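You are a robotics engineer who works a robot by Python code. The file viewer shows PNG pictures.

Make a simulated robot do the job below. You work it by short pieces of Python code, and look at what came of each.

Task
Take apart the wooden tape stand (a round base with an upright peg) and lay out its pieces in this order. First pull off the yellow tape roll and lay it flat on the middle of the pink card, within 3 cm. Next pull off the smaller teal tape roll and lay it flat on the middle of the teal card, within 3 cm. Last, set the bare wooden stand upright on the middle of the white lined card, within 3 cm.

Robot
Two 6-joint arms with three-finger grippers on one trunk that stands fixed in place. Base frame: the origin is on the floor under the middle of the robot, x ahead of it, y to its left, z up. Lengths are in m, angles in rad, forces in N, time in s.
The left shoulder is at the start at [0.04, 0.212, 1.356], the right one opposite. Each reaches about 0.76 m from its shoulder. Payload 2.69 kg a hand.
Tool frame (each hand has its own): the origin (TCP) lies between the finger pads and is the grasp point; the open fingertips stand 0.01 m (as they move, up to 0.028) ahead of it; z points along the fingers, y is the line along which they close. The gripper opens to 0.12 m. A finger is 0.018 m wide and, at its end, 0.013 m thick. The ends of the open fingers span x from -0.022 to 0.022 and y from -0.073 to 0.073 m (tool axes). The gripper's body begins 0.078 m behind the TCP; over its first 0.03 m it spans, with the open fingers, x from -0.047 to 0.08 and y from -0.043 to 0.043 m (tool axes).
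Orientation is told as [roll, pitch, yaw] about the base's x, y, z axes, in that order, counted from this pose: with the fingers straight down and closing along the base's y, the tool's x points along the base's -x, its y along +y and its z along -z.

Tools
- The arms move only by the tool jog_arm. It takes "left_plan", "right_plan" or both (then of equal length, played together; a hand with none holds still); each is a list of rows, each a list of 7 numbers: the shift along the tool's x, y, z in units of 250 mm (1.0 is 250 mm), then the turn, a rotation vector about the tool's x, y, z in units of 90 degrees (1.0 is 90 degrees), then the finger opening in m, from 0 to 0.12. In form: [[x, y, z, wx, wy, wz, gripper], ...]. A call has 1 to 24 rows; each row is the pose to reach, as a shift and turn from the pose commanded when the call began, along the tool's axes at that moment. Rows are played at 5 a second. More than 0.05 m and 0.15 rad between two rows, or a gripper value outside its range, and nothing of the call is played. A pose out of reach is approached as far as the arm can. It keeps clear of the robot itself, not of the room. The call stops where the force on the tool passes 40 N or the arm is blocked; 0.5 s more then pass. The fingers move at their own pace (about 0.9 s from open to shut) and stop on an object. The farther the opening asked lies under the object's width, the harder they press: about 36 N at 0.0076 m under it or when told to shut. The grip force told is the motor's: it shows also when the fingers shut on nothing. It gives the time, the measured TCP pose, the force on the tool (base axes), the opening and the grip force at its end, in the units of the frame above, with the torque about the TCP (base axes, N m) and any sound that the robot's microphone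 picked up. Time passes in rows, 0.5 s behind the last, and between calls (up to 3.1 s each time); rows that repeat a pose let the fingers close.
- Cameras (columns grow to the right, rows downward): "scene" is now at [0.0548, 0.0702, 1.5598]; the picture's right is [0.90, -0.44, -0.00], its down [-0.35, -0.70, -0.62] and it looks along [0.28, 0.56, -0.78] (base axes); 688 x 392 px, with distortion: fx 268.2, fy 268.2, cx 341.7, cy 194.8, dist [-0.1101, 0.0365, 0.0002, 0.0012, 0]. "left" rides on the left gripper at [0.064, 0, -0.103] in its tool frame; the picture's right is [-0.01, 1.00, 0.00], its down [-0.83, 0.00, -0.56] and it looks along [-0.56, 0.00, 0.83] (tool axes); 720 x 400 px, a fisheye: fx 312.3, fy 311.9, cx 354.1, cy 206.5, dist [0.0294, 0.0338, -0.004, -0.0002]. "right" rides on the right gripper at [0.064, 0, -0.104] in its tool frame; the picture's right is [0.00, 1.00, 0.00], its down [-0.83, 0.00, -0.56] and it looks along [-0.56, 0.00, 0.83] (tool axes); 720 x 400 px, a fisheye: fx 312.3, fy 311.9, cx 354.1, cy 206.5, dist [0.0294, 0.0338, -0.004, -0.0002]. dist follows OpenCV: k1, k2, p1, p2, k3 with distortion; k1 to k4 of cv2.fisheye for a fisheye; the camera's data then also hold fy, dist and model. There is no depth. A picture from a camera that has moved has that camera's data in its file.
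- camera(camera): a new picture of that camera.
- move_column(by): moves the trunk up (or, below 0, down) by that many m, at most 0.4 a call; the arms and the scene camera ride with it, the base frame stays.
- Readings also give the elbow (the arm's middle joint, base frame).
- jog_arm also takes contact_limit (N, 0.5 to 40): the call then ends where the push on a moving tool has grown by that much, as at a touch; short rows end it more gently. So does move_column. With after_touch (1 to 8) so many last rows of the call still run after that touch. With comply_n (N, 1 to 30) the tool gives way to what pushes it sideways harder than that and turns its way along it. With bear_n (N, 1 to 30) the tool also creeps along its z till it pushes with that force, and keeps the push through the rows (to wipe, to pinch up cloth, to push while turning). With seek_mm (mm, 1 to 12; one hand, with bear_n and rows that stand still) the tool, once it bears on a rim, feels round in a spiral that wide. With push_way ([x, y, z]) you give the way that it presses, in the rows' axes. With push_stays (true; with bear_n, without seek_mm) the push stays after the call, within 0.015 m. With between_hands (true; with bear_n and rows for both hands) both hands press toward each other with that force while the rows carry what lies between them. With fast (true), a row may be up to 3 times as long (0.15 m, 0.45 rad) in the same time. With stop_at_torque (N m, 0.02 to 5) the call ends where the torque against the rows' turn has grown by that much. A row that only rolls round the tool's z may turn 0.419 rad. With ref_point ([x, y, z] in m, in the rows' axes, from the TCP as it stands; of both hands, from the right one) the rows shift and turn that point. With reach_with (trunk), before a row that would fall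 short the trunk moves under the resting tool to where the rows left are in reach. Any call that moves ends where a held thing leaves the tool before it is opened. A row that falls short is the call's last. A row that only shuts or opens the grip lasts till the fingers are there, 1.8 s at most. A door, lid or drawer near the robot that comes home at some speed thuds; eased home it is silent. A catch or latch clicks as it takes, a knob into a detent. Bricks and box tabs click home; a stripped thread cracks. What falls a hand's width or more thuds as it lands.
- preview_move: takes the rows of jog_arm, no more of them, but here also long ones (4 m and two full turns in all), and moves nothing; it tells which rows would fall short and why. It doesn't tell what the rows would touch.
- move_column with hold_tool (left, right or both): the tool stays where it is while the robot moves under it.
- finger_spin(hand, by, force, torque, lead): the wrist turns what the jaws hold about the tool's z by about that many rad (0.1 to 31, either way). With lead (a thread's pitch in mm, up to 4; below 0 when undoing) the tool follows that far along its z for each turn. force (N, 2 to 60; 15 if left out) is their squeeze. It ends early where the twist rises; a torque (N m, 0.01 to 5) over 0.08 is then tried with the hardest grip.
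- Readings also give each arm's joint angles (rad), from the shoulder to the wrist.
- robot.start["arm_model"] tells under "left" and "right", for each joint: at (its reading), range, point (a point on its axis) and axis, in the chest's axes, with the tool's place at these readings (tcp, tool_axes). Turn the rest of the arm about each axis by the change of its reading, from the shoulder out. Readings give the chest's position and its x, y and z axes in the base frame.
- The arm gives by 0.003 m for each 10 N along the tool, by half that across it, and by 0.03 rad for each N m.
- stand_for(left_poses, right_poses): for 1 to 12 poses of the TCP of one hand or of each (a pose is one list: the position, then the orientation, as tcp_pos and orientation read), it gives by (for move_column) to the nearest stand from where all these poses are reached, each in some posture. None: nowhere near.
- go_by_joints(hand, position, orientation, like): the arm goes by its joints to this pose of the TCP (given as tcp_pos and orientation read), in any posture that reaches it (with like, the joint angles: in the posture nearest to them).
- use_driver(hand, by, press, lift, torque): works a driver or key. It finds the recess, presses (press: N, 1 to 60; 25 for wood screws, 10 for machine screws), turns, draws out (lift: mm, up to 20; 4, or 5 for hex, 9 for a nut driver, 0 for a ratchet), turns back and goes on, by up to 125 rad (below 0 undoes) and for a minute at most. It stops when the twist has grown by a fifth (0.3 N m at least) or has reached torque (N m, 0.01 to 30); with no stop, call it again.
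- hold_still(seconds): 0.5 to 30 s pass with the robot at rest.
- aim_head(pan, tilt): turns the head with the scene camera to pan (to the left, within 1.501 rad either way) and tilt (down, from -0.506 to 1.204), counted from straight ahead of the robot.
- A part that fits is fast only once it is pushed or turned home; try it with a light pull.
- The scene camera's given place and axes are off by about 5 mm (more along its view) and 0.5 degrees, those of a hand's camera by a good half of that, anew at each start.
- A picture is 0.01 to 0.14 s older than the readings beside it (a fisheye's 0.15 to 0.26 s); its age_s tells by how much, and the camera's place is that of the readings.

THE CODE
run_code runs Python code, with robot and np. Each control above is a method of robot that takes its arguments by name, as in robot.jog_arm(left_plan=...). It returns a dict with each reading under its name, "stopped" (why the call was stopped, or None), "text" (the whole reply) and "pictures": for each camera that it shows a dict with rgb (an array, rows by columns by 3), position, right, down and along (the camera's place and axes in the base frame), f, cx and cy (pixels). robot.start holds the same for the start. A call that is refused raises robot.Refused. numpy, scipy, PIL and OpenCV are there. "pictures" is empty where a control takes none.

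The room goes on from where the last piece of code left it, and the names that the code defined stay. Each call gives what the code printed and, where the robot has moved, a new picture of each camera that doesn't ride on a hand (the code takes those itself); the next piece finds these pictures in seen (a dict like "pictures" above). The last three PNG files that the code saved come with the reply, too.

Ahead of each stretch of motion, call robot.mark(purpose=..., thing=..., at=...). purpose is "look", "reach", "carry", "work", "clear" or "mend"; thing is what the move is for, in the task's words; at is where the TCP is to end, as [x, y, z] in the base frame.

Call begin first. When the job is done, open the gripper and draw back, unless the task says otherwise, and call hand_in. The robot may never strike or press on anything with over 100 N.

Request:
begin()

```text
The code runs in /workdir/runs/start0.
t: 0.0
left_tcp_pos: [0.3069, 0.4481, 1.1366]
left_orientation: [0.0, 0.0, 0.0]
left_contact_force: [-0.1, 1.2, 1.0]
left_moment: [-0.02, 0.03, -0.04]
left_gripper_width: 0.1202
left_grasp_force: 0.0
left_joint angles: [-0.171, 1.763, 0.0, 1.911, 1.695, -1.346, 0.342]
left_elbow: [0.0782, 0.4993, 1.408]
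right_tcp_pos: [0.5538, -0.2113, 1.1366]
right_orientation: [0.001, -0.001, 0.0]
right_contact_force: [0.3, -0.9, 0.0]
right_moment: [0.01, -0.01, -0.01]
right_gripper_width: 0.12
right_grasp_force: 0.1
right_joint angles: [1.216, 0.0, 0.0, 0.794, 0.0, -2.011, 0.0]
right_elbow: [0.3242, -0.2098, 1.2799]
trunk travel left (down, up): [-0.483, 0.014]
chest position: [0.001, 0.0013, 1.3562]
chest axes: [[1.0, 0.0, -0.0002], [0.0, 1.0, -0.0002], [0.0002, 0.0002, 1.0]]
head pan, tilt: [1.112, 0.897]
at 0 s; pictures: scene
```

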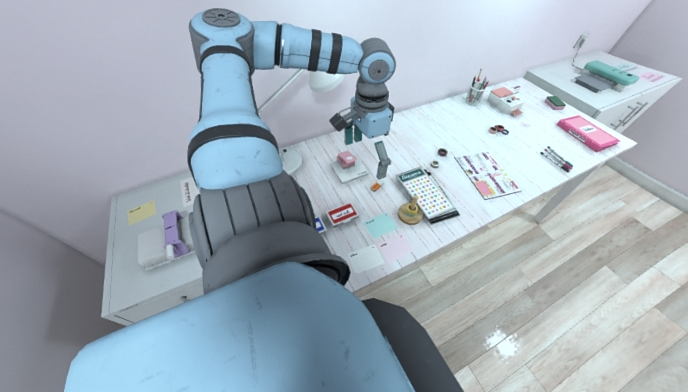

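```python
from PIL import Image
import cv2
print(robot.start.keys())
print(robot.start['arm_model'])
def save(p,name,crop=None,s=1):
    im=Image.fromarray(np.asarray(p['rgb']).astype(np.uint8))
    if crop: im=im.crop(crop)
    if s!=1: im=im.resize((int(im.width*s),int(im.height*s)),Image.BICUBIC)
    im.save(name)
sc=robot.camera(camera='scene')['pictures']['scene']
print({k:v for k,v in sc.items() if k!='rgb'})
l0=robot.camera(camera='left')['pictures']['left']
print({k:v for k,v in l0.items() if k!='rgb'})
save(sc,'a.png',(300,130,480,290),6)
save(l0,'b.png',None,2)
```

```text
dict_keys(['stopped', 'text', 't', 'left_tcp_pos', 'left_orientation', 'left_contact_force', 'left_moment', 'left_gripper_width', 'left_grasp_force', 'left_joint angles', 'left_elbow', 'right_tcp_pos', 'right_orientation', 'right_contact_force', 'right_moment', 'right_gripper_width', 'right_grasp_force', 'right_joint angles', 'right_elbow', 'trunk travel left (down, up)', 'chest position', 'chest axes', 'head pan, tilt', 'pictures', 'arm_model'])
{'left': {'at': [-0.17052, 1.76208, 0.0, 1.91044, 1.69419, -1.34635, 0.34174], 'range': [[-1.15192, 2.96706], [-0.40143, 2.56563], [0.0, 0.0], [0.03491, 2.51327], [-2.86234, 2.86234], [-2.00713, 2.00713], [-3.00197, 3.00197]], 'point': [[0.0398, 0.1471, 0.0001], [0.0398, 0.2118, 0.0001], [0.0426, 0.2981, 0.0166], [0.0765, 0.4996, 0.0504], [0.1567, 0.5002, 0.0368], [0.3059, 0.4471, 0.0006], [0.3059, 0.4471, -0.0544]], 'axis': [[0.0, -1.0, -0.0002], [0.9855, 0.0, -0.1696], [0.0, 0.0, 0.0], [-0.1665, 0.1903, -0.9675], [-0.9185, 0.327, 0.2224], [-0.3355, -0.942, -0.0003], [-0.0003, -0.0002, 1.0]], 'slides': [False, False, False, False, False, False, False], 'tcp': [0.3059, 0.4472, -0.2198], 'tool_axes': [[-1.0, 0.0004, -0.0003], [0.0004, 1.0, 0.0002], [0.0003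, 0.0002, -1.0]]}, 'right': {'at': [1.2158, 0.0, 0.0, 0.7936, -0.00017, -2.0101, -0.00017], 'range': [[-1.15192, 2.96706], [-0.40143, 2.56563], [0.0, 0.0], [0.03491, 2.51327], [-2.86234, 2.86234], [-2.00713, 2.00713], [-3.00197, 3.00197]], 'point': [[0.0398, -0.1476, 0.0001], [0.0398, -0.2123, 0.0001], [0.1222, -0.2123, -0.0305], [0.3243, -0.2123, -0.0758], [0.4052, -0.2123, -0.0684], [0.5523, -0.2123, 0.0006], [0.5523, -0.2123, -0.0544]], 'axis': [[0.0, -1.0, -0.0002], [-0.3474, 0.0002, -0.9377], [0.0, 0.0, 0.0], [0.0, -1.0, -0.0002], [0.9053, -0.0001, 0.4248], [-0.0001, -1.0, 0.0], [-0.0005, 0.0, -1.0]], 'slides': [False, False, False, False, False, False, False], 'tcp': [0.5522, -0.2123, -0.2198], 'tool_axes': [[-1.0, -0.0002, 0.0005], [-0.0002, 1.0, 0.0], [-0.0005, 0.0, -1.0]]}}
{'position': array([0.0548, 0.0702, 1.5598]), 'right': array([ 8.967e-01, -4.426e-01, -1.000e-04]), 'down': array([-0.3458, -0.7005, -0.6243]), 'along': array([ 0.2763,  0.5599, -0.7812]), 'f': 268.2, 'cx': 341.7, 'cy': 194.8, 'fy': 268.2, 'dist': array([-0.1101,  0.0365,  0.0002,  0.0012,  0.    ]), 'model': 'radial', 'age_s': 0.024}
{'position': array([0.2426, 0.4476, 1.2409]), 'right': array([ 4.4e-03,  1.0e+00, -4.0e-04]), 'down': array([ 0.831 , -0.0034,  0.5564]), 'along': array([ 0.5564, -0.0027, -0.831 ]), 'f': 312.3, 'cx': 354.1, 'cy': 206.5, 'fy': 311.9, 'dist': array([ 0.0294,  0.0338, -0.004 , -0.0002]), 'model': 'fisheye', 'age_s': 0.212}
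at 0 s; pictures: a.png, b.png
```

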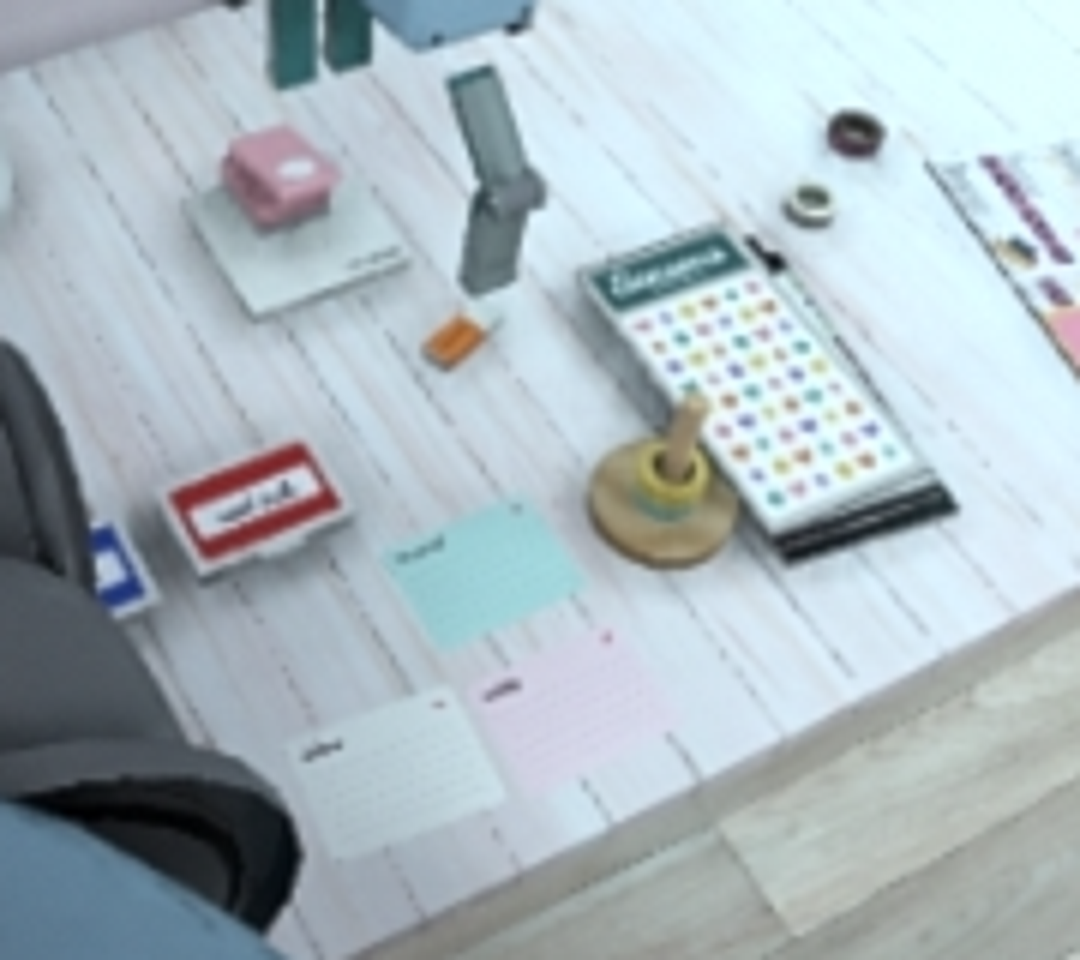

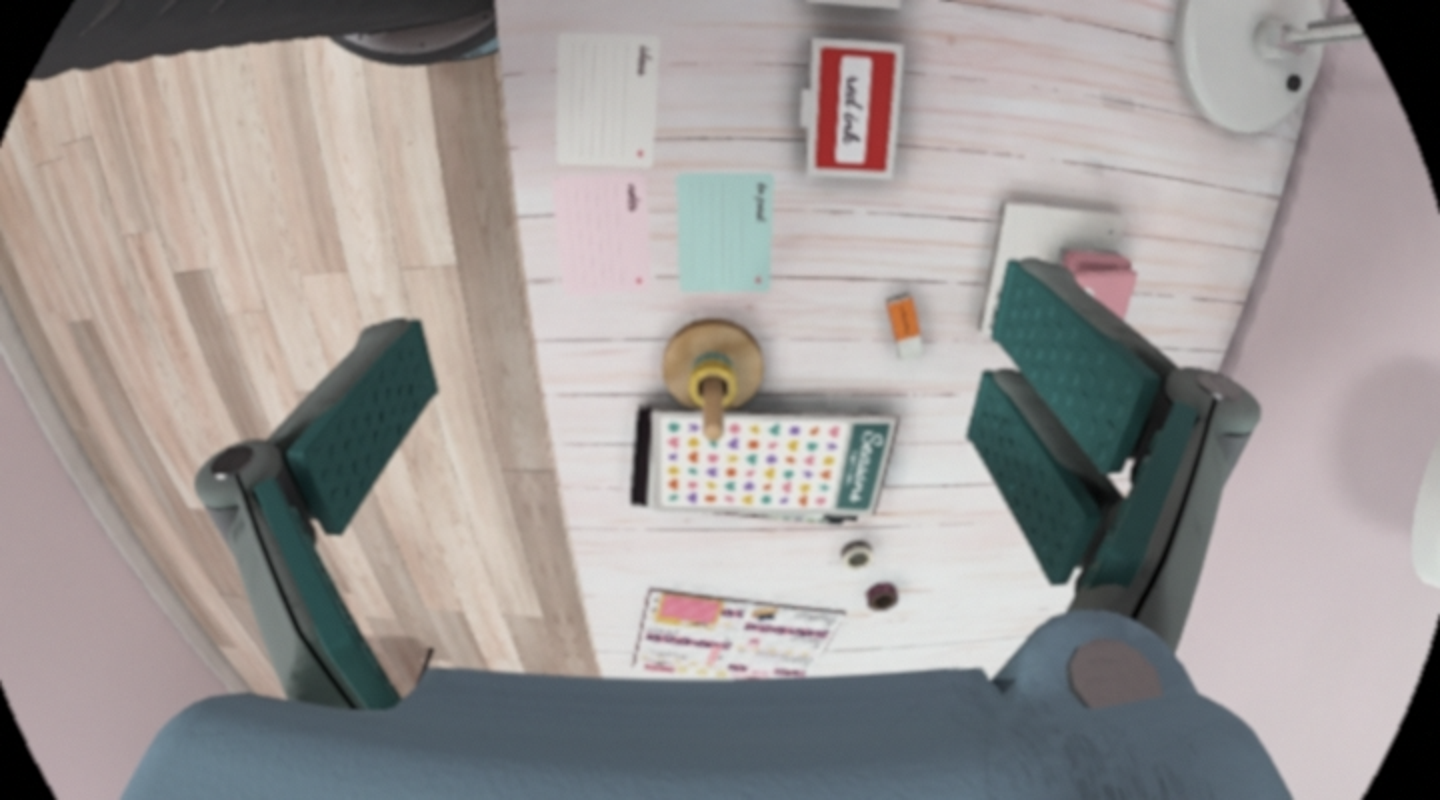

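```python
def ray(p,u,v):
    K=np.array([[p['f'],0,p['cx']],[0,p['fy'],p['cy']],[0,0,1.]])
    pt=np.array([[[u,v]]],float)
    if p['model']=='fisheye':
        n=cv2.fisheye.undistortPoints(pt,K,np.array(p['dist'],float))[0,0]
    else:
        n=cv2.undistortPoints(pt,K,np.array(p['dist'],float))[0,0]
    d=np.array(p['right'])*n[0]+np.array(p['down'])*n[1]+np.array(p['along'])
    return np.array(p['position']),d/np.linalg.norm(d)
def proj(p,X):
    X=np.atleast_2d(X)-np.array(p['position'])
    Xc=np.stack([X@np.array(p['right']),X@np.array(p['down']),X@np.array(p['along'])],1)
    K=np.array([[p['f'],0,p['cx']],[0,p['fy'],p['cy']],[0,0,1.]])
    if p['model']=='fisheye':
        return cv2.fisheye.projectPoints(Xc[None].astype(float),np.zeros(3),np.zeros(3),K,np.array(p['dist'],float))[0][0]
    return cv2.projectPoints(Xc.astype(float),np.zeros(3),np.zeros(3),K,np.array(p['dist'],float))[0][:,0]
def onz(p,u,v,z):
    o,d=ray(p,u,v); return o+d*(z-o[2])/d[2]
def tri(obs):
    A=np.zeros((3,3));b=np.zeros(3);rs=[ray(*o) for o in obs]
    for o,d in rs:
        M=np.eye(3)-np.outer(d,d);A+=M;b+=M@o
    X=np.linalg.solve(A,b)
    return X,[round(float(np.linalg.norm(np.cross(X-o,d))),4) for o,d in rs]
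np.set_printoptions(precision=4,suppress=True)
save(l0,'a.png',(260,0,420,160),6)
save(l0,'b.png',(310,140,410,240),10)
save(sc,'c.png',(385,185,435,235),20)
```

```text
at 0 s; pictures: a.png, b.png, c.png
```

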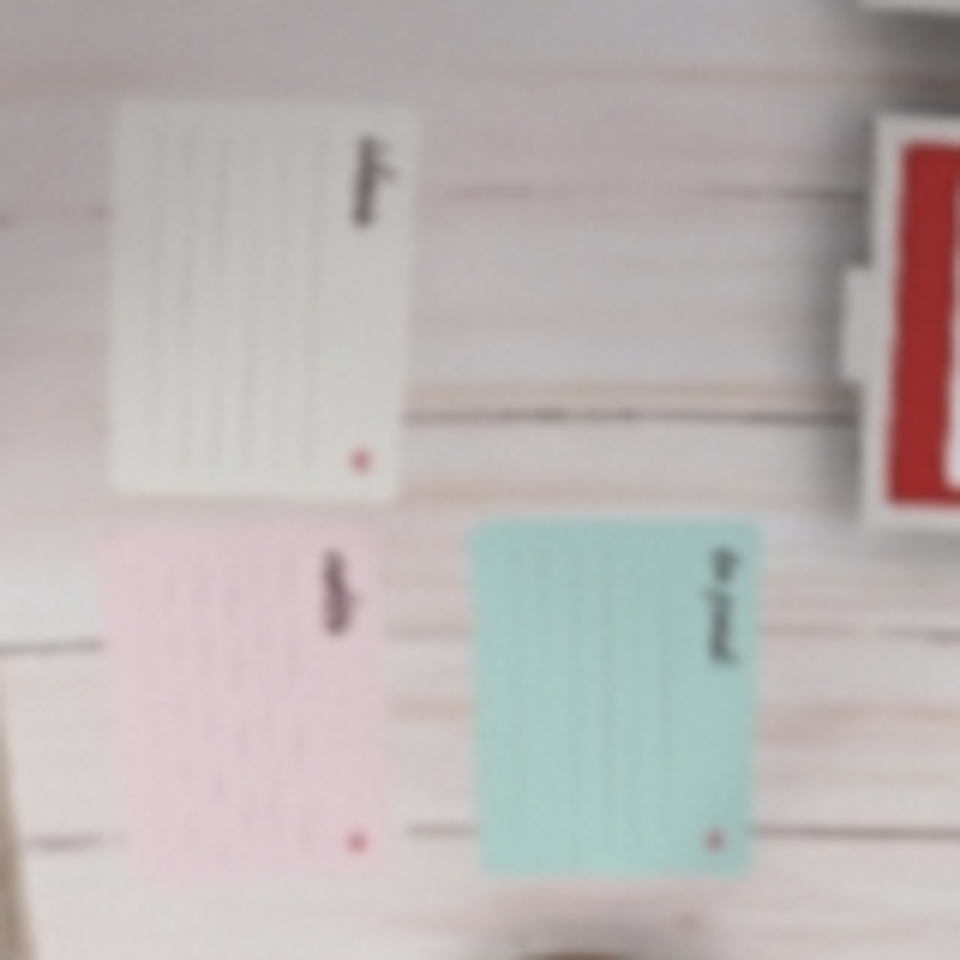

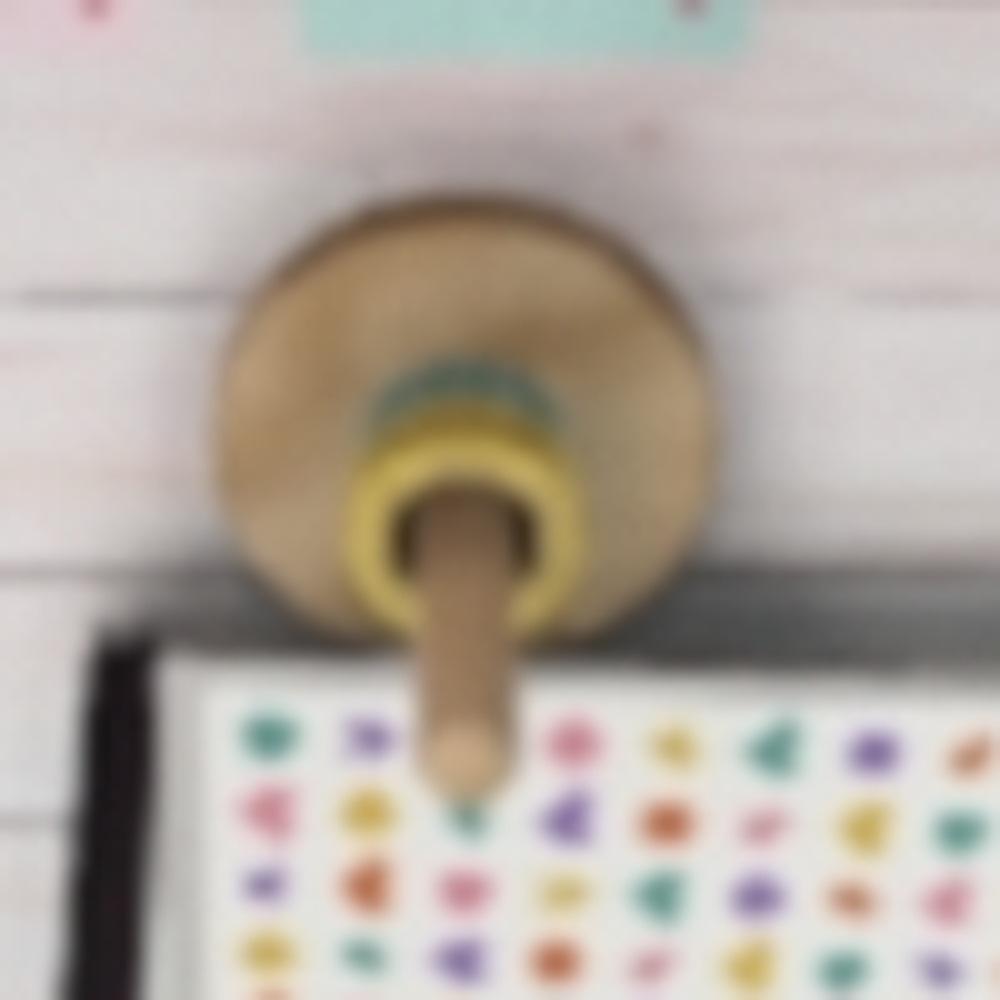

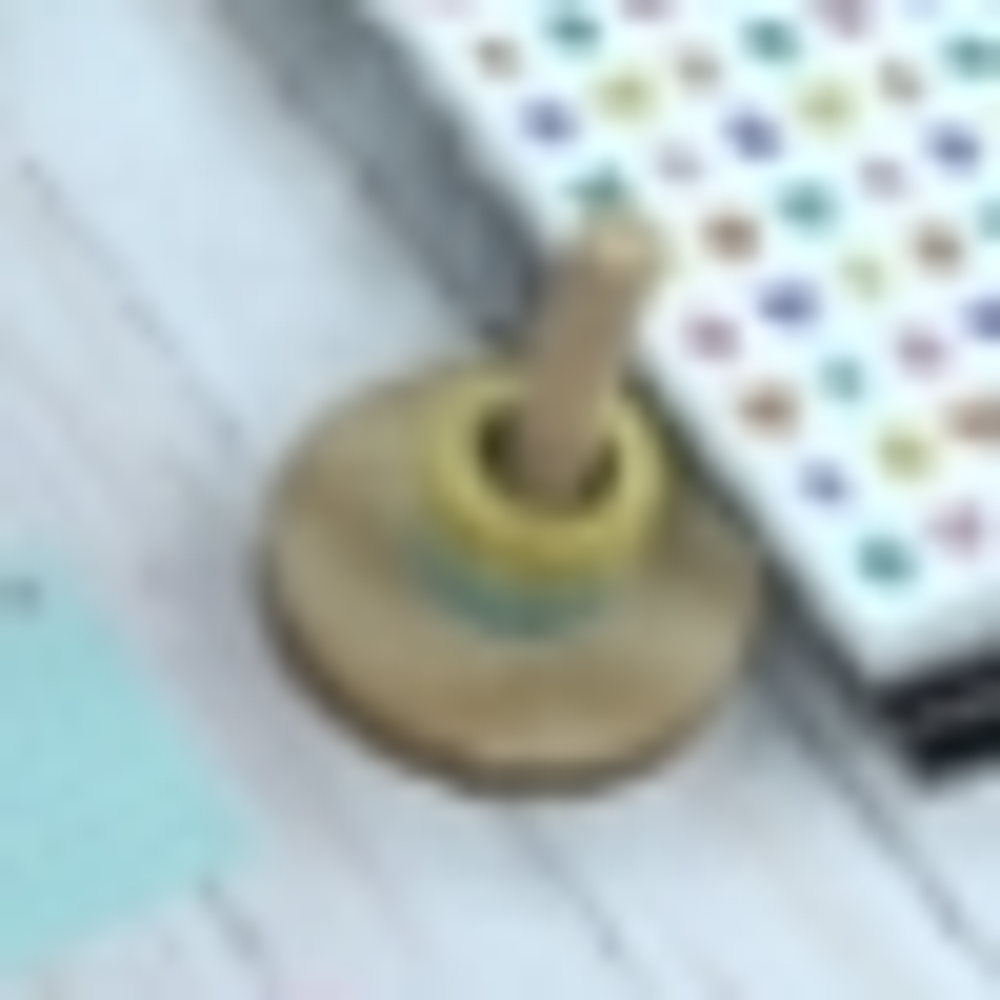

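```python
def P(x0,y0,s): return lambda X,Y:(x0+X/s-0.5,y0+Y/s-0.5)
S=P(300,130,6);L=P(260,0,6);L2=P(310,140,10);S2=P(385,185,20)
pts={'wdot':(S(440,705),L(360,461)),'pdot':(S(607,637),L(357,842)),'tdot':(S(516,509),L(714,840)),
't1':(S(379,545),L(762,518)),'t2':(S(524,494),L(750,875)),'t3':(S(590,588),L(482,875)),'t4':(S(440,652),L(469,520)),
'w2':(S(447,686),L(399,502)),'w3':(S(507,797),L(110,495)),
'pegtop':(S2(620,245),L2(466,757)),'ytop':(S2(546,455),L2(464,538)),'base':(S2(515,560),L2(464,440))}
for k,(a,b) in pts.items(): print(k,tri([(sc,*a),(l0,*b)]))
r0=robot.camera(camera='right')['pictures']['right']
save(r0,'a.png',None,2)
```

```text
wdot (array([0.3268, 0.3952, 0.77  ]), [0.0018, 0.0018])
pdot (array([0.4314, 0.3894, 0.7698]), [0.003, 0.003])
tdot (array([0.43  , 0.4852, 0.7733]), [0.003, 0.003])
t1 (array([0.3399, 0.4928, 0.7864]), [0.0033, 0.0033])
t2 (array([0.4433, 0.496 , 0.7663]), [0.0032, 0.0032])
t3 (array([0.4431, 0.4228, 0.7655]), [0.0028, 0.0028])
t4 (array([0.3419, 0.422 , 0.7738]), [0.002, 0.002])
w2 (array([0.3376, 0.4044, 0.7675]), [0.0013, 0.0013])
w3 (array([0.3316, 0.3318, 0.771 ]), [0.001, 0.001])
pegtop (array([0.5111, 0.4495, 0.8681]), [0.0029, 0.0029])
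ytop (array([0.5096, 0.4492, 0.8101]), [0.0036, 0.0036])
base (array([0.5103, 0.4492, 0.7775]), [0.0041, 0.0041])
at 0 s; pictures: a.png
```

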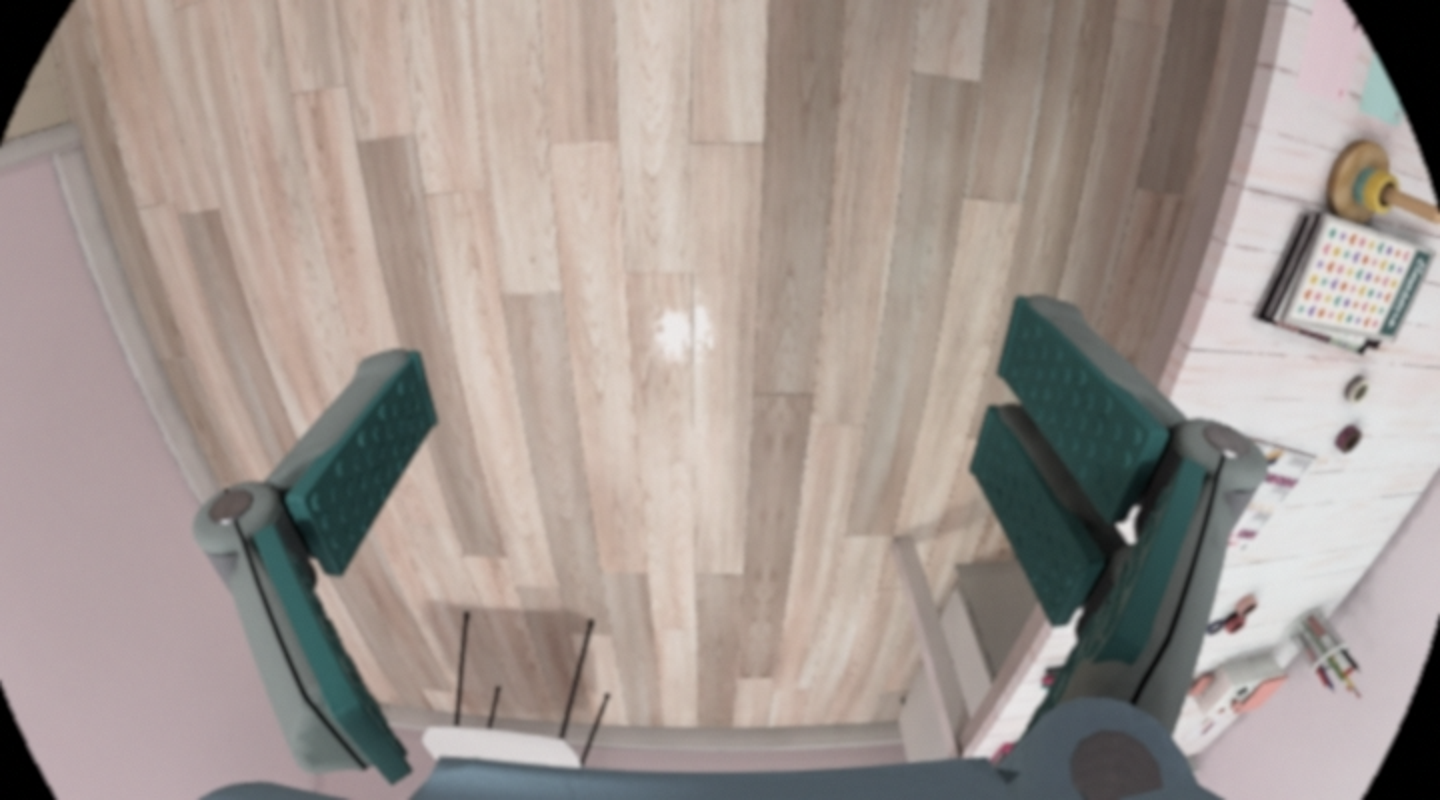

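```python
save(r0,'a.png',(620,0,720,180),6)
save(r0,'b.png',(655,60,720,125),15)
print({k:v for k,v in r0.items() if k!='rgb'})
```

```text
{'position': array([ 0.4879, -0.2127,  1.2409]), 'right': array([-0.0046,  1.    , -0.0015]), 'down': array([0.8319, 0.0046, 0.5549]), 'along': array([ 0.5549,  0.0012, -0.8319]), 'f': 312.3, 'cx': 354.1, 'cy': 206.5, 'fy': 311.9, 'dist': array([ 0.0294,  0.0338, -0.004 , -0.0002]), 'model': 'fisheye', 'age_s': 0.159}
at 0 s; pictures: a.png, b.png
```

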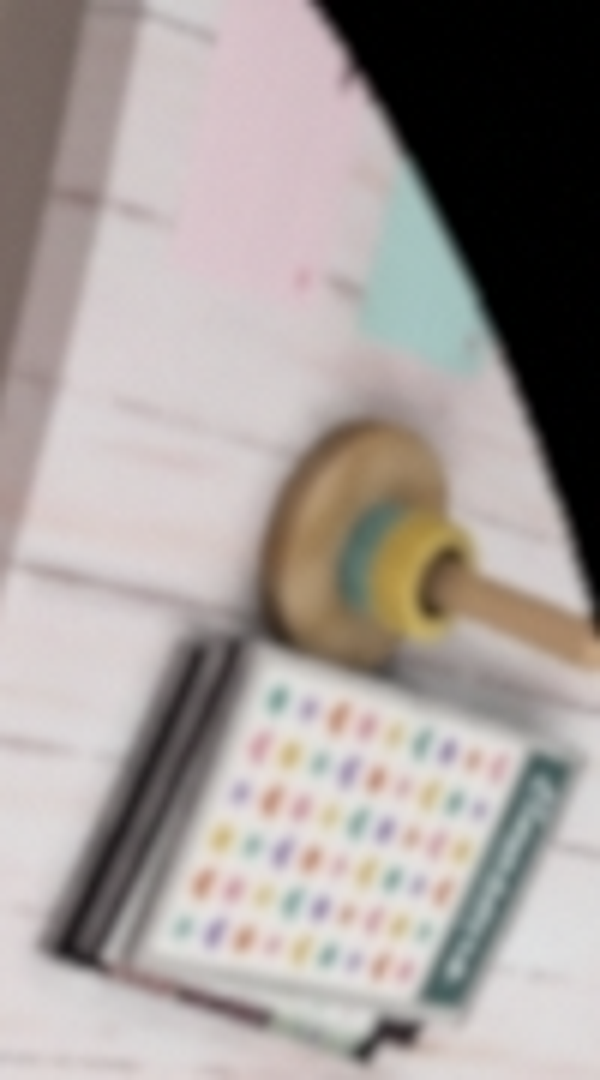

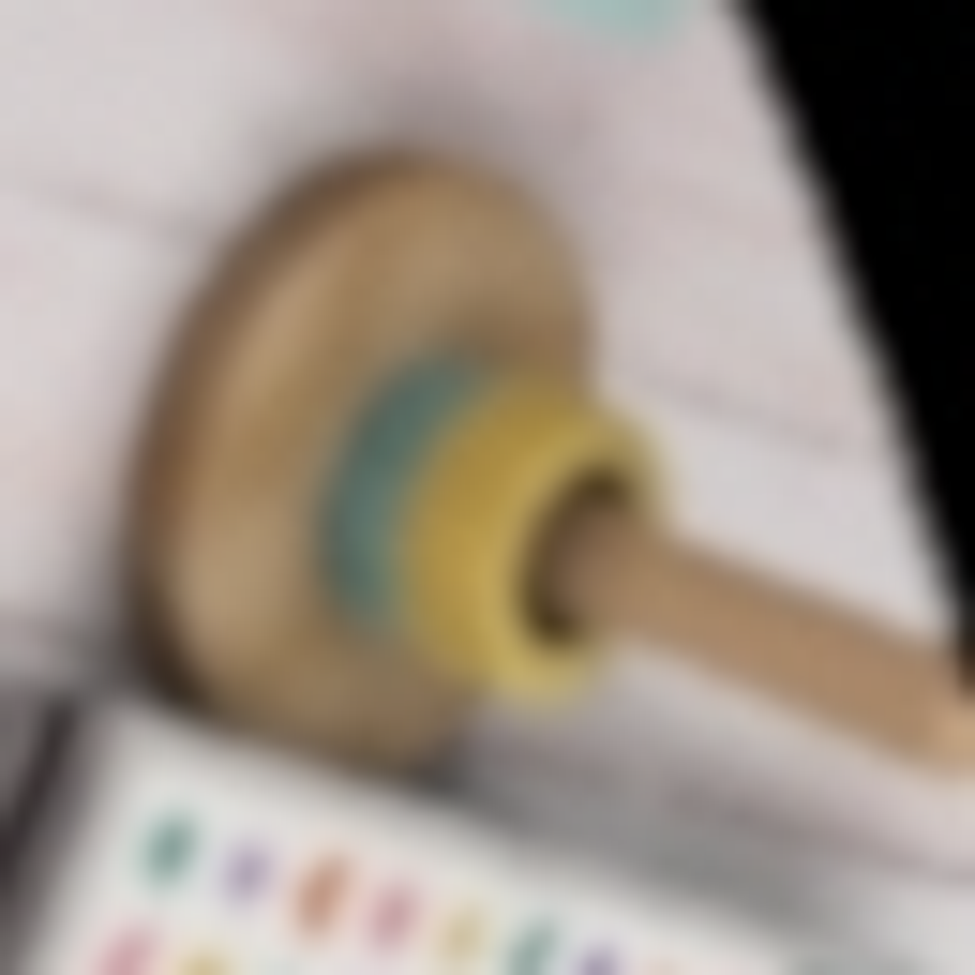

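```python
Rr=P(620,0,6);R2=P(655,60,15)
rp={'pdot':Rr(303,279),'tdot':Rr(472,345),'t3':Rr(358,336),'pegtop':R2(958,735),'ytop':R2(575,555),'base':R2(375,468)}
for k in rp:
    print(k,tri([(sc,*pts[k][0]),(l0,*pts[k][1]),(r0,*rp[k])]),tri([(l0,*pts[k][1]),(r0,*rp[k])]))
zt=0.768
cards={'white':[L(117,100),L(422,108),L(399,502),L(110,495)],'pink':[L(100,533),L(381,525),L(392,877),L(130,882)],'teal':[L(469,520),L(762,518),L(750,875),L(482,875)]}
for k,v in cards.items():
    c=np.array([onz(l0,*q,zt) for q in v]);print(k,c.mean(0),c[:,:2].round(3).tolist())
print('base',onz(l0,*L2(214,440),.778),onz(l0,*L2(716,440),.778),onz(l0,*L2(464,220),.778))
print('yel',onz(l0,*L2(345,538),.81),onz(l0,*L2(585,538),.81),onz(l0,*L2(390,538),.81),onz(l0,*L2(538,538),.81))
print('peg',onz(l0,*L2(415,740),.868),onz(l0,*L2(514,740),.868))
print('book',tri([(l0,*L2(268,736)),(r0,*Rr(276,699)),(sc,*S2(885,560))]), onz(l0,*L2(464,660),.80))
```

```text
pdot (array([0.4381, 0.3907, 0.7557]), [0.0047, 0.0048, 0.0023]) (array([0.4374, 0.3889, 0.7537]), [0.0028, 0.0028])
tdot (array([0.4382, 0.4898, 0.7562]), [0.0045, 0.005, 0.0021]) (array([0.4375, 0.4882, 0.7544]), [0.0031, 0.0031])
t3 (array([0.4488, 0.4247, 0.7555]), [0.0029, 0.0046, 0.0024]) (array([0.4483, 0.4237, 0.7542]), [0.0034, 0.0034])
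pegtop (array([0.5188, 0.452 , 0.8598]), [0.0027, 0.0052, 0.0035]) (array([0.5188, 0.4505, 0.8592]), [0.0041, 0.0041])
ytop (array([0.5177, 0.4519, 0.7982]), [0.0042, 0.0051, 0.002]) (array([0.5171, 0.4502, 0.7967]), [0.0032, 0.0032])
base (array([0.5181, 0.4517, 0.764 ]), [0.0055, 0.0047, 0.0017]) (array([0.5169, 0.4501, 0.7618]), [0.0021, 0.0021])
white [0.2846 0.3726 0.768 ] [[0.233, 0.341], [0.239, 0.413], [0.336, 0.405], [0.331, 0.331]]
pink [0.3904 0.3632 0.768 ] [[0.341, 0.328], [0.342, 0.4], [0.439, 0.399], [0.439, 0.326]]
teal [0.39   0.4594 0.768 ] [[0.341, 0.422], [0.341, 0.496], [0.439, 0.496], [0.439, 0.423]]
base [0.5051 0.4067 0.778 ] [0.5054 0.4924 0.778 ] [0.4638 0.4494 0.778 ]
yel [0.5053 0.43   0.81  ] [0.5055 0.4688 0.81  ] [0.5054 0.4373 0.81  ] [0.5055 0.4612 0.81  ]
peg [0.5046 0.4418 0.868 ] [0.5046 0.4563 0.868 ]
book (array([0.573 , 0.4163, 0.776 ]), [0.0048, 0.0019, 0.0044]) [0.5358 0.4492 0.8   ]
at 0 s; pictures: none, as the robot has not moved
```

```python
from scipy.spatial.transform import Rotation as Ro
from scipy.optimize import least_squares
am=robot.start['arm_model']['left']
R0=np.diag([-1.,1,-1])
def Rof(rpy): return Ro.from_euler('xyz',rpy).as_matrix()@R0
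def rpyof(R): return Ro.from_matrix(R@R0.T).as_euler('xyz')
def fk(q,chest):
    R=np.eye(3);t=np.zeros(3);ps=[]
    for i in range(7):
        a=np.array(am['axis'][i]);p=np.array(am['point'][i])
        ps.append(R@p+t+chest)
        if np.linalg.norm(a)<.5: continue
        Ri=Ro.from_rotvec(a/np.linalg.norm(a)*(q[i]-am['at'][i])).as_matrix()
        t=t+R@(p-Ri@p);R=R@Ri
    return R@np.array(am['tcp'])+t+chest,R@np.array(am['tool_axes']).T,np.array(ps)
idx=[0,1,3,4,5,6];rg=np.array(am['range'])
def ik(p,R,chest,q0):
    def f(x):
        q=np.zeros(7);q[idx]=x;pp,RR,_=fk(q,chest)
        return np.r_[pp-p,0.3*Ro.from_matrix(RR@R.T).as_rotvec()]
    s=least_squares(f,np.clip(np.array(q0)[idx],rg[idx,0]+1e-3,rg[idx,1]-1e-3),bounds=(rg[idx,0],rg[idx,1]))
    q=np.zeros(7);q[idx]=s.x;return q,np.linalg.norm(s.fun)
for dz in(-0.18,-0.22,-0.26):
  for pit in(5,8,11):
    ch=np.array([0.001,0.0013,1.3562+dz]);R=Rof([0,-np.radians(pit),np.radians(25)])
    print('dz',dz,'pitch',pit)
    for tip in([.517,.45,.768],[.517,.45,.89],[.395,.361,.757],[.286,.371,.82]):
        p=np.array(tip)-R[:,2]*.027
        q,e=ik(p,R,ch,am['at']);print('  ',tip,q.round(2),round(e,4),fk(q,ch)[2][3].round(3))
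print('lamp',tri([(sc,325,80),(l0,719,260)]))
```

```text
dz -0.18 pitch 5
   [0.517, 0.45, 0.768] [-1.15  2.55  0.    1.35  2.68 -0.43  0.27] 0.0832 [0.274 0.376 1.25 ]
   [0.517, 0.45, 0.89] [-1.12  2.57  0.    1.04  2.86 -0.81  0.07] 0.0265 [0.274 0.373 1.259]
   [0.395, 0.361, 0.757] [-1.15  2.57  0.    1.77  1.87 -0.2   1.14] 0.0272 [0.277 0.373 1.251]
   [0.286, 0.371, 0.82] [-0.1   1.04  0.    2.21  1.   -1.75  0.98] 0.0 [0.054 0.466 1.027]
dz -0.18 pitch 8
   [0.517, 0.45, 0.768] [ 0.91  0.46  0.    0.63  0.27 -1.45  0.07] 0.0 [0.265 0.343 1.036]
   [0.517, 0.45, 0.89] [-1.11  2.57  0.    1.07  2.86 -0.75  0.08] 0.02 [0.274 0.373 1.26 ]
   [0.395, 0.361, 0.757] [-1.15  2.57  0.    1.81  1.4  -0.19  1.61] 0.0251 [0.277 0.373 1.251]
   [0.286, 0.371, 0.82] [-0.16  1.09  0.    2.26  0.97 -1.67  1.03] 0.0 [0.046 0.473 1.037]
dz -0.18 pitch 11
   [0.517, 0.45, 0.768] [ 0.81  0.47  0.    0.8   0.3  -1.47  0.11] 0.0 [0.249 0.346 1.016]
   [0.517, 0.45, 0.89] [-1.08  2.57  0.    1.14  2.8  -0.67  0.14] 0.0147 [0.271 0.373 1.267]
   [0.395, 0.361, 0.757] [-1.15  2.57  0.    1.86  0.97 -0.22  2.04] 0.0239 [0.277 0.373 1.251]
   [0.286, 0.371, 0.82] [-0.23  1.13  0.    2.31  0.92 -1.6   1.09] 0.0 [0.04  0.478 1.048]
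dz -0.22 pitch 5
   [0.517, 0.45, 0.768] [-1.15  2.57  0.    1.25  2.77 -0.54  0.18] 0.0568 [0.277 0.373 1.211]
   [0.517, 0.45, 0.89] [-1.06  2.57  0.    1.    2.86 -0.93  0.06] 0.0243 [0.268 0.373 1.234]
   [0.395, 0.361, 0.757] [-1.09  2.57  0.    1.77  2.05 -0.26  0.96] 0.0105 [0.271 0.373 1.226]
   [0.286, 0.371, 0.82] [-0.56  1.96  0.    2.27  1.34 -0.89  1.36] 0.0 [0.123 0.485 1.215]
dz -0.22 pitch 8
   [0.517, 0.45, 0.768] [ 0.9   0.48  0.    0.79  0.28 -1.61  0.1 ] 0.0 [0.262 0.349 0.997]
   [0.517, 0.45, 0.89] [-1.02  2.57  0.    1.08  2.81 -0.84  0.11] 0.0186 [0.265 0.373 1.242]
   [0.395, 0.361, 0.757] [-1.08  2.57  0.    1.83  1.65 -0.23  1.37] 0.0084 [0.271 0.373 1.227]
   [0.286, 0.371, 0.82] [-0.52  1.88  0.    2.32  1.23 -0.97  1.41] 0.0 [0.109 0.493 1.199]
dz -0.22 pitch 11
   [0.517, 0.45, 0.768] [ 0.82  0.49  0.    0.93  0.31 -1.62  0.14] 0.0 [0.249 0.352 0.981]
   [0.517, 0.45, 0.89] [-0.99  2.57  0.    1.15  2.75 -0.75  0.17] 0.0132 [0.261 0.373 1.249]
   [0.395, 0.361, 0.757] [-1.08  2.57  0.    1.88  1.21 -0.24  1.8 ] 0.0067 [0.271 0.373 1.228]
   [0.286, 0.371, 0.82] [-0.48  1.77  0.    2.37  1.12 -1.08  1.44] 0.0 [0.092 0.501 1.175]
dz -0.26 pitch 5
   [0.517, 0.45, 0.768] [-1.15  2.57  0.    1.13  2.85 -0.68  0.1 ] 0.0359 [0.277 0.373 1.171]
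   [0.517, 0.45, 0.89] [-0.97  2.57  0.    0.99  2.83 -1.01  0.08] 0.0255 [0.259 0.373 1.213]
   [0.395, 0.361, 0.757] [-0.96  2.57  0.    1.82  2.11 -0.36  0.92] 0.0036 [0.258 0.373 1.215]
   [0.286, 0.371, 0.82] [-0.31  1.84  0.    2.3   1.46 -1.13  1.25] 0.0 [0.091 0.496 1.162]
dz -0.26 pitch 8
   [0.517, 0.45, 0.768] [-1.15  2.57  0.    1.16  2.83 -0.62  0.12] 0.0282 [0.277 0.373 1.171]
   [0.517, 0.45, 0.89] [-0.93  2.57  0.    1.07  2.78 -0.93  0.13] 0.0197 [0.255 0.373 1.221]
   [0.395, 0.361, 0.757] [-0.95  2.57  0.    1.88  1.83 -0.32  1.2 ] 0.0014 [0.257 0.373 1.217]
   [0.286, 0.371, 0.82] [-0.19  1.64  0.    2.36  1.35 -1.34  1.27] 0.0 [0.072 0.505 1.112]
dz -0.26 pitch 11
   [0.517, 0.45, 0.768] [-1.15  2.57  0.    1.19  2.8  -0.55  0.15] 0.0211 [0.277 0.373 1.171]
   [0.517, 0.45, 0.89] [-0.9   2.57  0.    1.15  2.72 -0.84  0.18] 0.0141 [0.25  0.373 1.228]
   [0.395, 0.361, 0.757] [-0.94  2.56  0.    1.94  1.5  -0.31  1.53] 0.0 [0.256 0.373 1.218]
   [0.286, 0.371, 0.82] [-0.16  1.57  0.    2.41  1.26 -1.42  1.3 ] 0.0038 [0.068 0.506 1.092]
lamp (array([0.4148, 0.9007, 1.0843]), [0.015, 0.015])
at 0 s; pictures: none, as the robot has not moved
```

```python
qd=[.8,.5,0,1.,.3,-1.6,.1]
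for dz in(-0.17,-0.19,-0.21,-0.24):
  for pit in(5,7,9):
    ch=np.array([0.001,0.0013,1.3562+dz]);R=Rof([0,-np.radians(pit),np.radians(25)])
    print('dz',dz,'pitch',pit)
    for tip in([.517,.45,.768],[.517,.45,.90],[.395,.361,.87],[.395,.361,.759],[.395,.46,.759],[.286,.371,.82],[.286,.371,.86]):
        p=np.array(tip)-R[:,2]*.027
        q,e=ik(p,R,ch,qd);print('  ',tip,q.round(2),round(e,4),fk(q,ch)[2][3].round(3))
```

```text
dz -0.17 pitch 5
   [0.517, 0.45, 0.768] [ 1.11  0.44  0.    0.21  0.2  -1.27 -0.  ] 0.0029 [0.29  0.338 1.092]
   [0.517, 0.45, 0.9] [ 1.08  0.5   0.    0.8   0.23 -1.84  0.07] 0.0 [0.281 0.352 1.089]
   [0.395, 0.361, 0.87] [ 0.36  0.71  0.    1.88  0.78 -2.01  0.65] 0.0307 [0.145 0.403 0.987]
   [0.395, 0.361, 0.759] [ 0.29  0.47  0.    1.64  0.44 -1.85  0.46] 0.0 [0.143 0.347 0.945]
   [0.395, 0.46, 0.759] [ 0.34  0.7   0.    1.37  0.64 -1.67  0.3 ] 0.0 [0.141 0.402 0.984]
   [0.286, 0.371, 0.82] [-0.11  1.01  0.    2.2   0.96 -1.74  0.95] 0.0 [0.051 0.461 1.028]
   [0.286, 0.371, 0.86] [-0.06  1.15  0.    2.26  1.12 -1.74  1.06] 0.0 [0.062 0.481 1.065]
dz -0.17 pitch 7
   [0.517, 0.45, 0.768] [ 0.97  0.45  0.    0.47  0.24 -1.37  0.04] 0.0 [0.275 0.34  1.06 ]
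   [0.517, 0.45, 0.9] [ 1.02  0.51  0.    0.9   0.26 -1.85  0.1 ] 0.0 [0.274 0.355 1.077]
   [0.395, 0.361, 0.87] [ 0.35  0.7   0.    1.91  0.76 -2.01  0.66] 0.0262 [0.144 0.402 0.985]
   [0.395, 0.361, 0.759] [ 0.26  0.48  0.    1.68  0.44 -1.83  0.47] 0.0 [0.135 0.348 0.942]
   [0.395, 0.46, 0.759] [ 0.3   0.72  0.    1.42  0.65 -1.64  0.33] 0.0 [0.132 0.405 0.983]
   [0.286, 0.371, 0.82] [-0.15  1.03  0.    2.23  0.94 -1.7   0.98] 0.0 [0.046 0.465 1.034]
   [0.286, 0.371, 0.86] [-0.11  1.19  0.    2.29  1.1  -1.68  1.09] 0.0 [0.057 0.486 1.076]
dz -0.17 pitch 9
   [0.517, 0.45, 0.768] [ 0.88  0.45  0.    0.64  0.27 -1.41  0.08] 0.0 [0.261 0.342 1.04 ]
   [0.517, 0.45, 0.9] [ 0.98  0.52  0.    0.99  0.29 -1.86  0.13] 0.0 [0.268 0.358 1.066]
   [0.395, 0.361, 0.87] [ 0.34  0.69  0.    1.94  0.73 -2.01  0.67] 0.0218 [0.142 0.4   0.983]
   [0.395, 0.361, 0.759] [ 0.23  0.48  0.    1.72  0.42 -1.8   0.49] 0.0 [0.128 0.349 0.94 ]
   [0.395, 0.46, 0.759] [ 0.26  0.73  0.    1.47  0.66 -1.6   0.36] 0.0 [0.123 0.408 0.982]
   [0.286, 0.371, 0.82] [-0.19  1.06  0.    2.26  0.91 -1.65  1.02] 0.0 [0.041 0.468 1.04 ]
   [0.286, 0.371, 0.86] [-0.16  1.24  0.    2.33  1.08 -1.61  1.14] 0.0 [0.053 0.491 1.089]
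dz -0.19 pitch 5
   [0.517, 0.45, 0.768] [ 1.05  0.45  0.    0.41  0.22 -1.41  0.02] 0.0 [0.283 0.341 1.059]
   [0.517, 0.45, 0.9] [ 1.12  0.5   0.    0.82  0.22 -1.89  0.07] 0.0 [0.284 0.353 1.078]
   [0.395, 0.361, 0.87] [ 0.37  0.78  0.    1.92  0.88 -2.01  0.71] 0.0381 [0.141 0.418 0.981]
   [0.395, 0.361, 0.759] [ 0.32  0.49  0.    1.69  0.47 -1.92  0.48] 0.0 [0.147 0.352 0.93 ]
   [0.395, 0.46, 0.759] [ 0.35  0.73  0.    1.42  0.67 -1.72  0.33] 0.0 [0.141 0.409 0.97 ]
   [0.286, 0.371, 0.82] [-0.09  1.08  0.    2.23  1.04 -1.75  1.01] 0.0 [0.056 0.471 1.026]
   [0.286, 0.371, 0.86] [-0.02  1.22  0.    2.28  1.2  -1.74  1.1 ] 0.0 [0.066 0.488 1.064]
dz -0.19 pitch 7
   [0.517, 0.45, 0.768] [ 0.94  0.46  0.    0.61  0.26 -1.48  0.06] 0.0 [0.269 0.343 1.034]
   [0.517, 0.45, 0.9] [ 1.06  0.51  0.    0.92  0.25 -1.9   0.1 ] 0.0 [0.278 0.356 1.066]
   [0.395, 0.361, 0.87] [ 0.36  0.77  0.    1.95  0.85 -2.01  0.72] 0.0336 [0.141 0.417 0.979]
   [0.395, 0.361, 0.759] [ 0.29  0.5   0.    1.73  0.47 -1.89  0.5 ] 0.0 [0.14  0.354 0.927]
   [0.395, 0.46, 0.759] [ 0.31  0.75  0.    1.47  0.68 -1.69  0.36] 0.0 [0.132 0.412 0.97 ]
   [0.286, 0.371, 0.82] [-0.13  1.11  0.    2.26  1.02 -1.69  1.04] 0.0 [0.051 0.476 1.034]
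   [0.286, 0.371, 0.86] [-0.08  1.28  0.    2.32  1.19 -1.66  1.14] 0.0 [0.062 0.494 1.08 ]
dz -0.19 pitch 9
   [0.517, 0.45, 0.768] [ 0.87  0.47  0.    0.74  0.28 -1.5   0.09] 0.0 [0.258 0.345 1.018]
   [0.517, 0.45, 0.9] [ 1.01  0.52  0.    1.    0.28 -1.9   0.12] 0.0 [0.272 0.358 1.055]
   [0.395, 0.361, 0.87] [ 0.35  0.76  0.    1.98  0.82 -2.01  0.72] 0.0293 [0.139 0.415 0.976]
   [0.395, 0.361, 0.759] [ 0.26  0.5   0.    1.77  0.45 -1.87  0.51] 0.0 [0.133 0.355 0.925]
   [0.395, 0.46, 0.759] [ 0.27  0.76  0.    1.52  0.69 -1.65  0.39] 0.0 [0.124 0.415 0.969]
   [0.286, 0.371, 0.82] [-0.17  1.15  0.    2.3   0.99 -1.64  1.08] 0.0 [0.047 0.48  1.043]
   [0.286, 0.371, 0.86] [-0.15  1.36  0.    2.35  1.17 -1.56  1.19] 0.0 [0.059 0.5   1.101]
dz -0.21 pitch 5
   [0.517, 0.45, 0.768] [ 1.01  0.46  0.    0.56  0.23 -1.53  0.05] 0.0 [0.278 0.344 1.031]
   [0.517, 0.45, 0.9] [ 1.16  0.5   0.    0.82  0.21 -1.93  0.07] 0.0 [0.288 0.353 1.068]
   [0.395, 0.361, 0.87] [ 0.38  0.84  0.    1.96  0.97 -2.01  0.76] 0.0446 [0.138 0.432 0.975]
   [0.395, 0.361, 0.759] [ 0.34  0.51  0.    1.73  0.5  -1.98  0.51] 0.0 [0.153 0.357 0.915]
   [0.395, 0.46, 0.759] [ 0.37  0.76  0.    1.47  0.7  -1.78  0.35] 0.0 [0.143 0.415 0.957]
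   [0.286, 0.371, 0.82] [-0.06  1.15  0.    2.26  1.12 -1.74  1.06] 0.0 [0.062 0.481 1.025]
   [0.286, 0.371, 0.86] [ 0.02  1.28  0.    2.3   1.28 -1.74  1.13] 0.0 [0.07  0.494 1.062]
dz -0.21 pitch 7
   [0.517, 0.45, 0.768] [ 0.93  0.47  0.    0.7   0.27 -1.56  0.08] 0.0 [0.267 0.346 1.013]
   [0.517, 0.45, 0.9] [ 1.1   0.51  0.    0.92  0.24 -1.94  0.09] 0.0 [0.282 0.356 1.056]
   [0.395, 0.361, 0.87] [ 0.37  0.83  0.    1.98  0.94 -2.01  0.77] 0.0401 [0.138 0.43  0.973]
   [0.395, 0.361, 0.759] [ 0.31  0.52  0.    1.78  0.5  -1.96  0.52] 0.0 [0.146 0.359 0.913]
   [0.395, 0.46, 0.759] [ 0.32  0.78  0.    1.51  0.72 -1.74  0.38] 0.0 [0.134 0.418 0.957]
   [0.286, 0.371, 0.82] [-0.11  1.19  0.    2.29  1.1  -1.68  1.09] 0.0 [0.057 0.486 1.036]
   [0.286, 0.371, 0.86] [-0.05  1.36  0.    2.33  1.27 -1.63  1.17] 0.0 [0.066 0.5   1.085]
dz -0.21 pitch 9
   [0.517, 0.45, 0.768] [ 0.87  0.48  0.    0.81  0.29 -1.58  0.11] 0.0 [0.257 0.348 1.   ]
   [0.517, 0.45, 0.9] [ 1.06  0.52  0.    1.01  0.27 -1.95  0.11] 0.0 [0.276 0.359 1.045]
   [0.395, 0.361, 0.87] [ 0.36  0.83  0.    2.01  0.92 -2.01  0.78] 0.0358 [0.137 0.429 0.971]
   [0.395, 0.361, 0.759] [ 0.28  0.53  0.    1.82  0.49 -1.93  0.54] 0.0 [0.139 0.36  0.911]
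   [0.395, 0.46, 0.759] [ 0.28  0.79  0.    1.56  0.73 -1.7   0.42] 0.0 [0.125 0.422 0.957]
   [0.286, 0.371, 0.82] [-0.16  1.24  0.    2.33  1.08 -1.61  1.14] 0.0 [0.053 0.491 1.049]
   [0.286, 0.371, 0.86] [-0.19  1.56  0.    2.37  1.28 -1.39  1.27] 0.0 [0.068 0.506 1.139]
dz -0.24 pitch 5
   [0.517, 0.45, 0.768] [ 1.01  0.48  0.    0.68  0.24 -1.65  0.07] 0.0 [0.276 0.348 1.001]
   [0.517, 0.45, 0.9] [ 1.23  0.5   0.    0.81  0.18 -1.98  0.05] 0.0 [0.293 0.353 1.056]
   [0.395, 0.361, 0.87] [ 0.41  0.93  0.    2.    1.1  -2.01  0.84] 0.0532 [0.135 0.449 0.967]
   [0.395, 0.361, 0.759] [ 0.36  0.58  0.    1.79  0.6  -2.01  0.55] 0.0116 [0.153 0.373 0.896]
   [0.395, 0.46, 0.759] [ 0.4   0.8   0.    1.52  0.75 -1.86  0.39] 0.0 [0.146 0.423 0.938]
   [0.286, 0.371, 0.82] [-0.    1.25  0.    2.29  1.24 -1.74  1.11] 0.0 [0.068 0.491 1.024]
   [0.286, 0.371, 0.86] [ 0.11  1.34  0.    2.31  1.39 -1.78  1.16] 0.0 [0.076 0.498 1.052]
dz -0.24 pitch 7
   [0.517, 0.45, 0.768] [ 0.95  0.49  0.    0.8   0.27 -1.67  0.09] 0.0 [0.267 0.35  0.987]
   [0.517, 0.45, 0.9] [ 1.18  0.51  0.    0.91  0.21 -2.    0.08] 0.0 [0.288 0.356 1.043]
   [0.395, 0.361, 0.87] [ 0.4   0.93  0.    2.03  1.07 -2.01  0.84] 0.0487 [0.135 0.448 0.965]
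   [0.395, 0.361, 0.759] [ 0.34  0.57  0.    1.83  0.57 -2.01  0.57] 0.0073 [0.15  0.372 0.893]
   [0.395, 0.46, 0.759] [ 0.36  0.82  0.    1.57  0.76 -1.82  0.42] 0.0 [0.137 0.427 0.938]
   [0.286, 0.371, 0.82] [-0.06  1.32  0.    2.33  1.23 -1.64  1.16] 0.0 [0.064 0.497 1.043]
   [0.286, 0.371, 0.86] [ 0.02  1.47  0.    2.35  1.4  -1.61  1.2 ] 0.0 [0.069 0.505 1.088]
dz -0.24 pitch 9
   [0.517, 0.45, 0.768] [ 0.89  0.5   0.    0.9   0.3  -1.68  0.12] 0.0 [0.259 0.352 0.975]
   [0.517, 0.45, 0.9] [ 1.13  0.52  0.    1.    0.24 -2.01  0.1 ] 0.0006 [0.283 0.358 1.033]
   [0.395, 0.361, 0.87] [ 0.4   0.92  0.    2.05  1.05 -2.01  0.85] 0.0444 [0.135 0.446 0.963]
   [0.395, 0.361, 0.759] [ 0.33  0.57  0.    1.87  0.55 -2.01  0.58] 0.003 [0.146 0.37  0.891]
   [0.395, 0.46, 0.759] [ 0.32  0.84  0.    1.62  0.78 -1.78  0.45] 0.0 [0.129 0.431 0.939]
   [0.286, 0.371, 0.82] [-0.15  1.43  0.    2.36  1.22 -1.51  1.22] 0.0 [0.062 0.503 1.07 ]
   [0.286, 0.371, 0.86] [-0.06  1.57  0.    2.38  1.38 -1.49  1.25] 0.0024 [0.068 0.506 1.115]
at 0 s; pictures: none, as the robot has not moved
```

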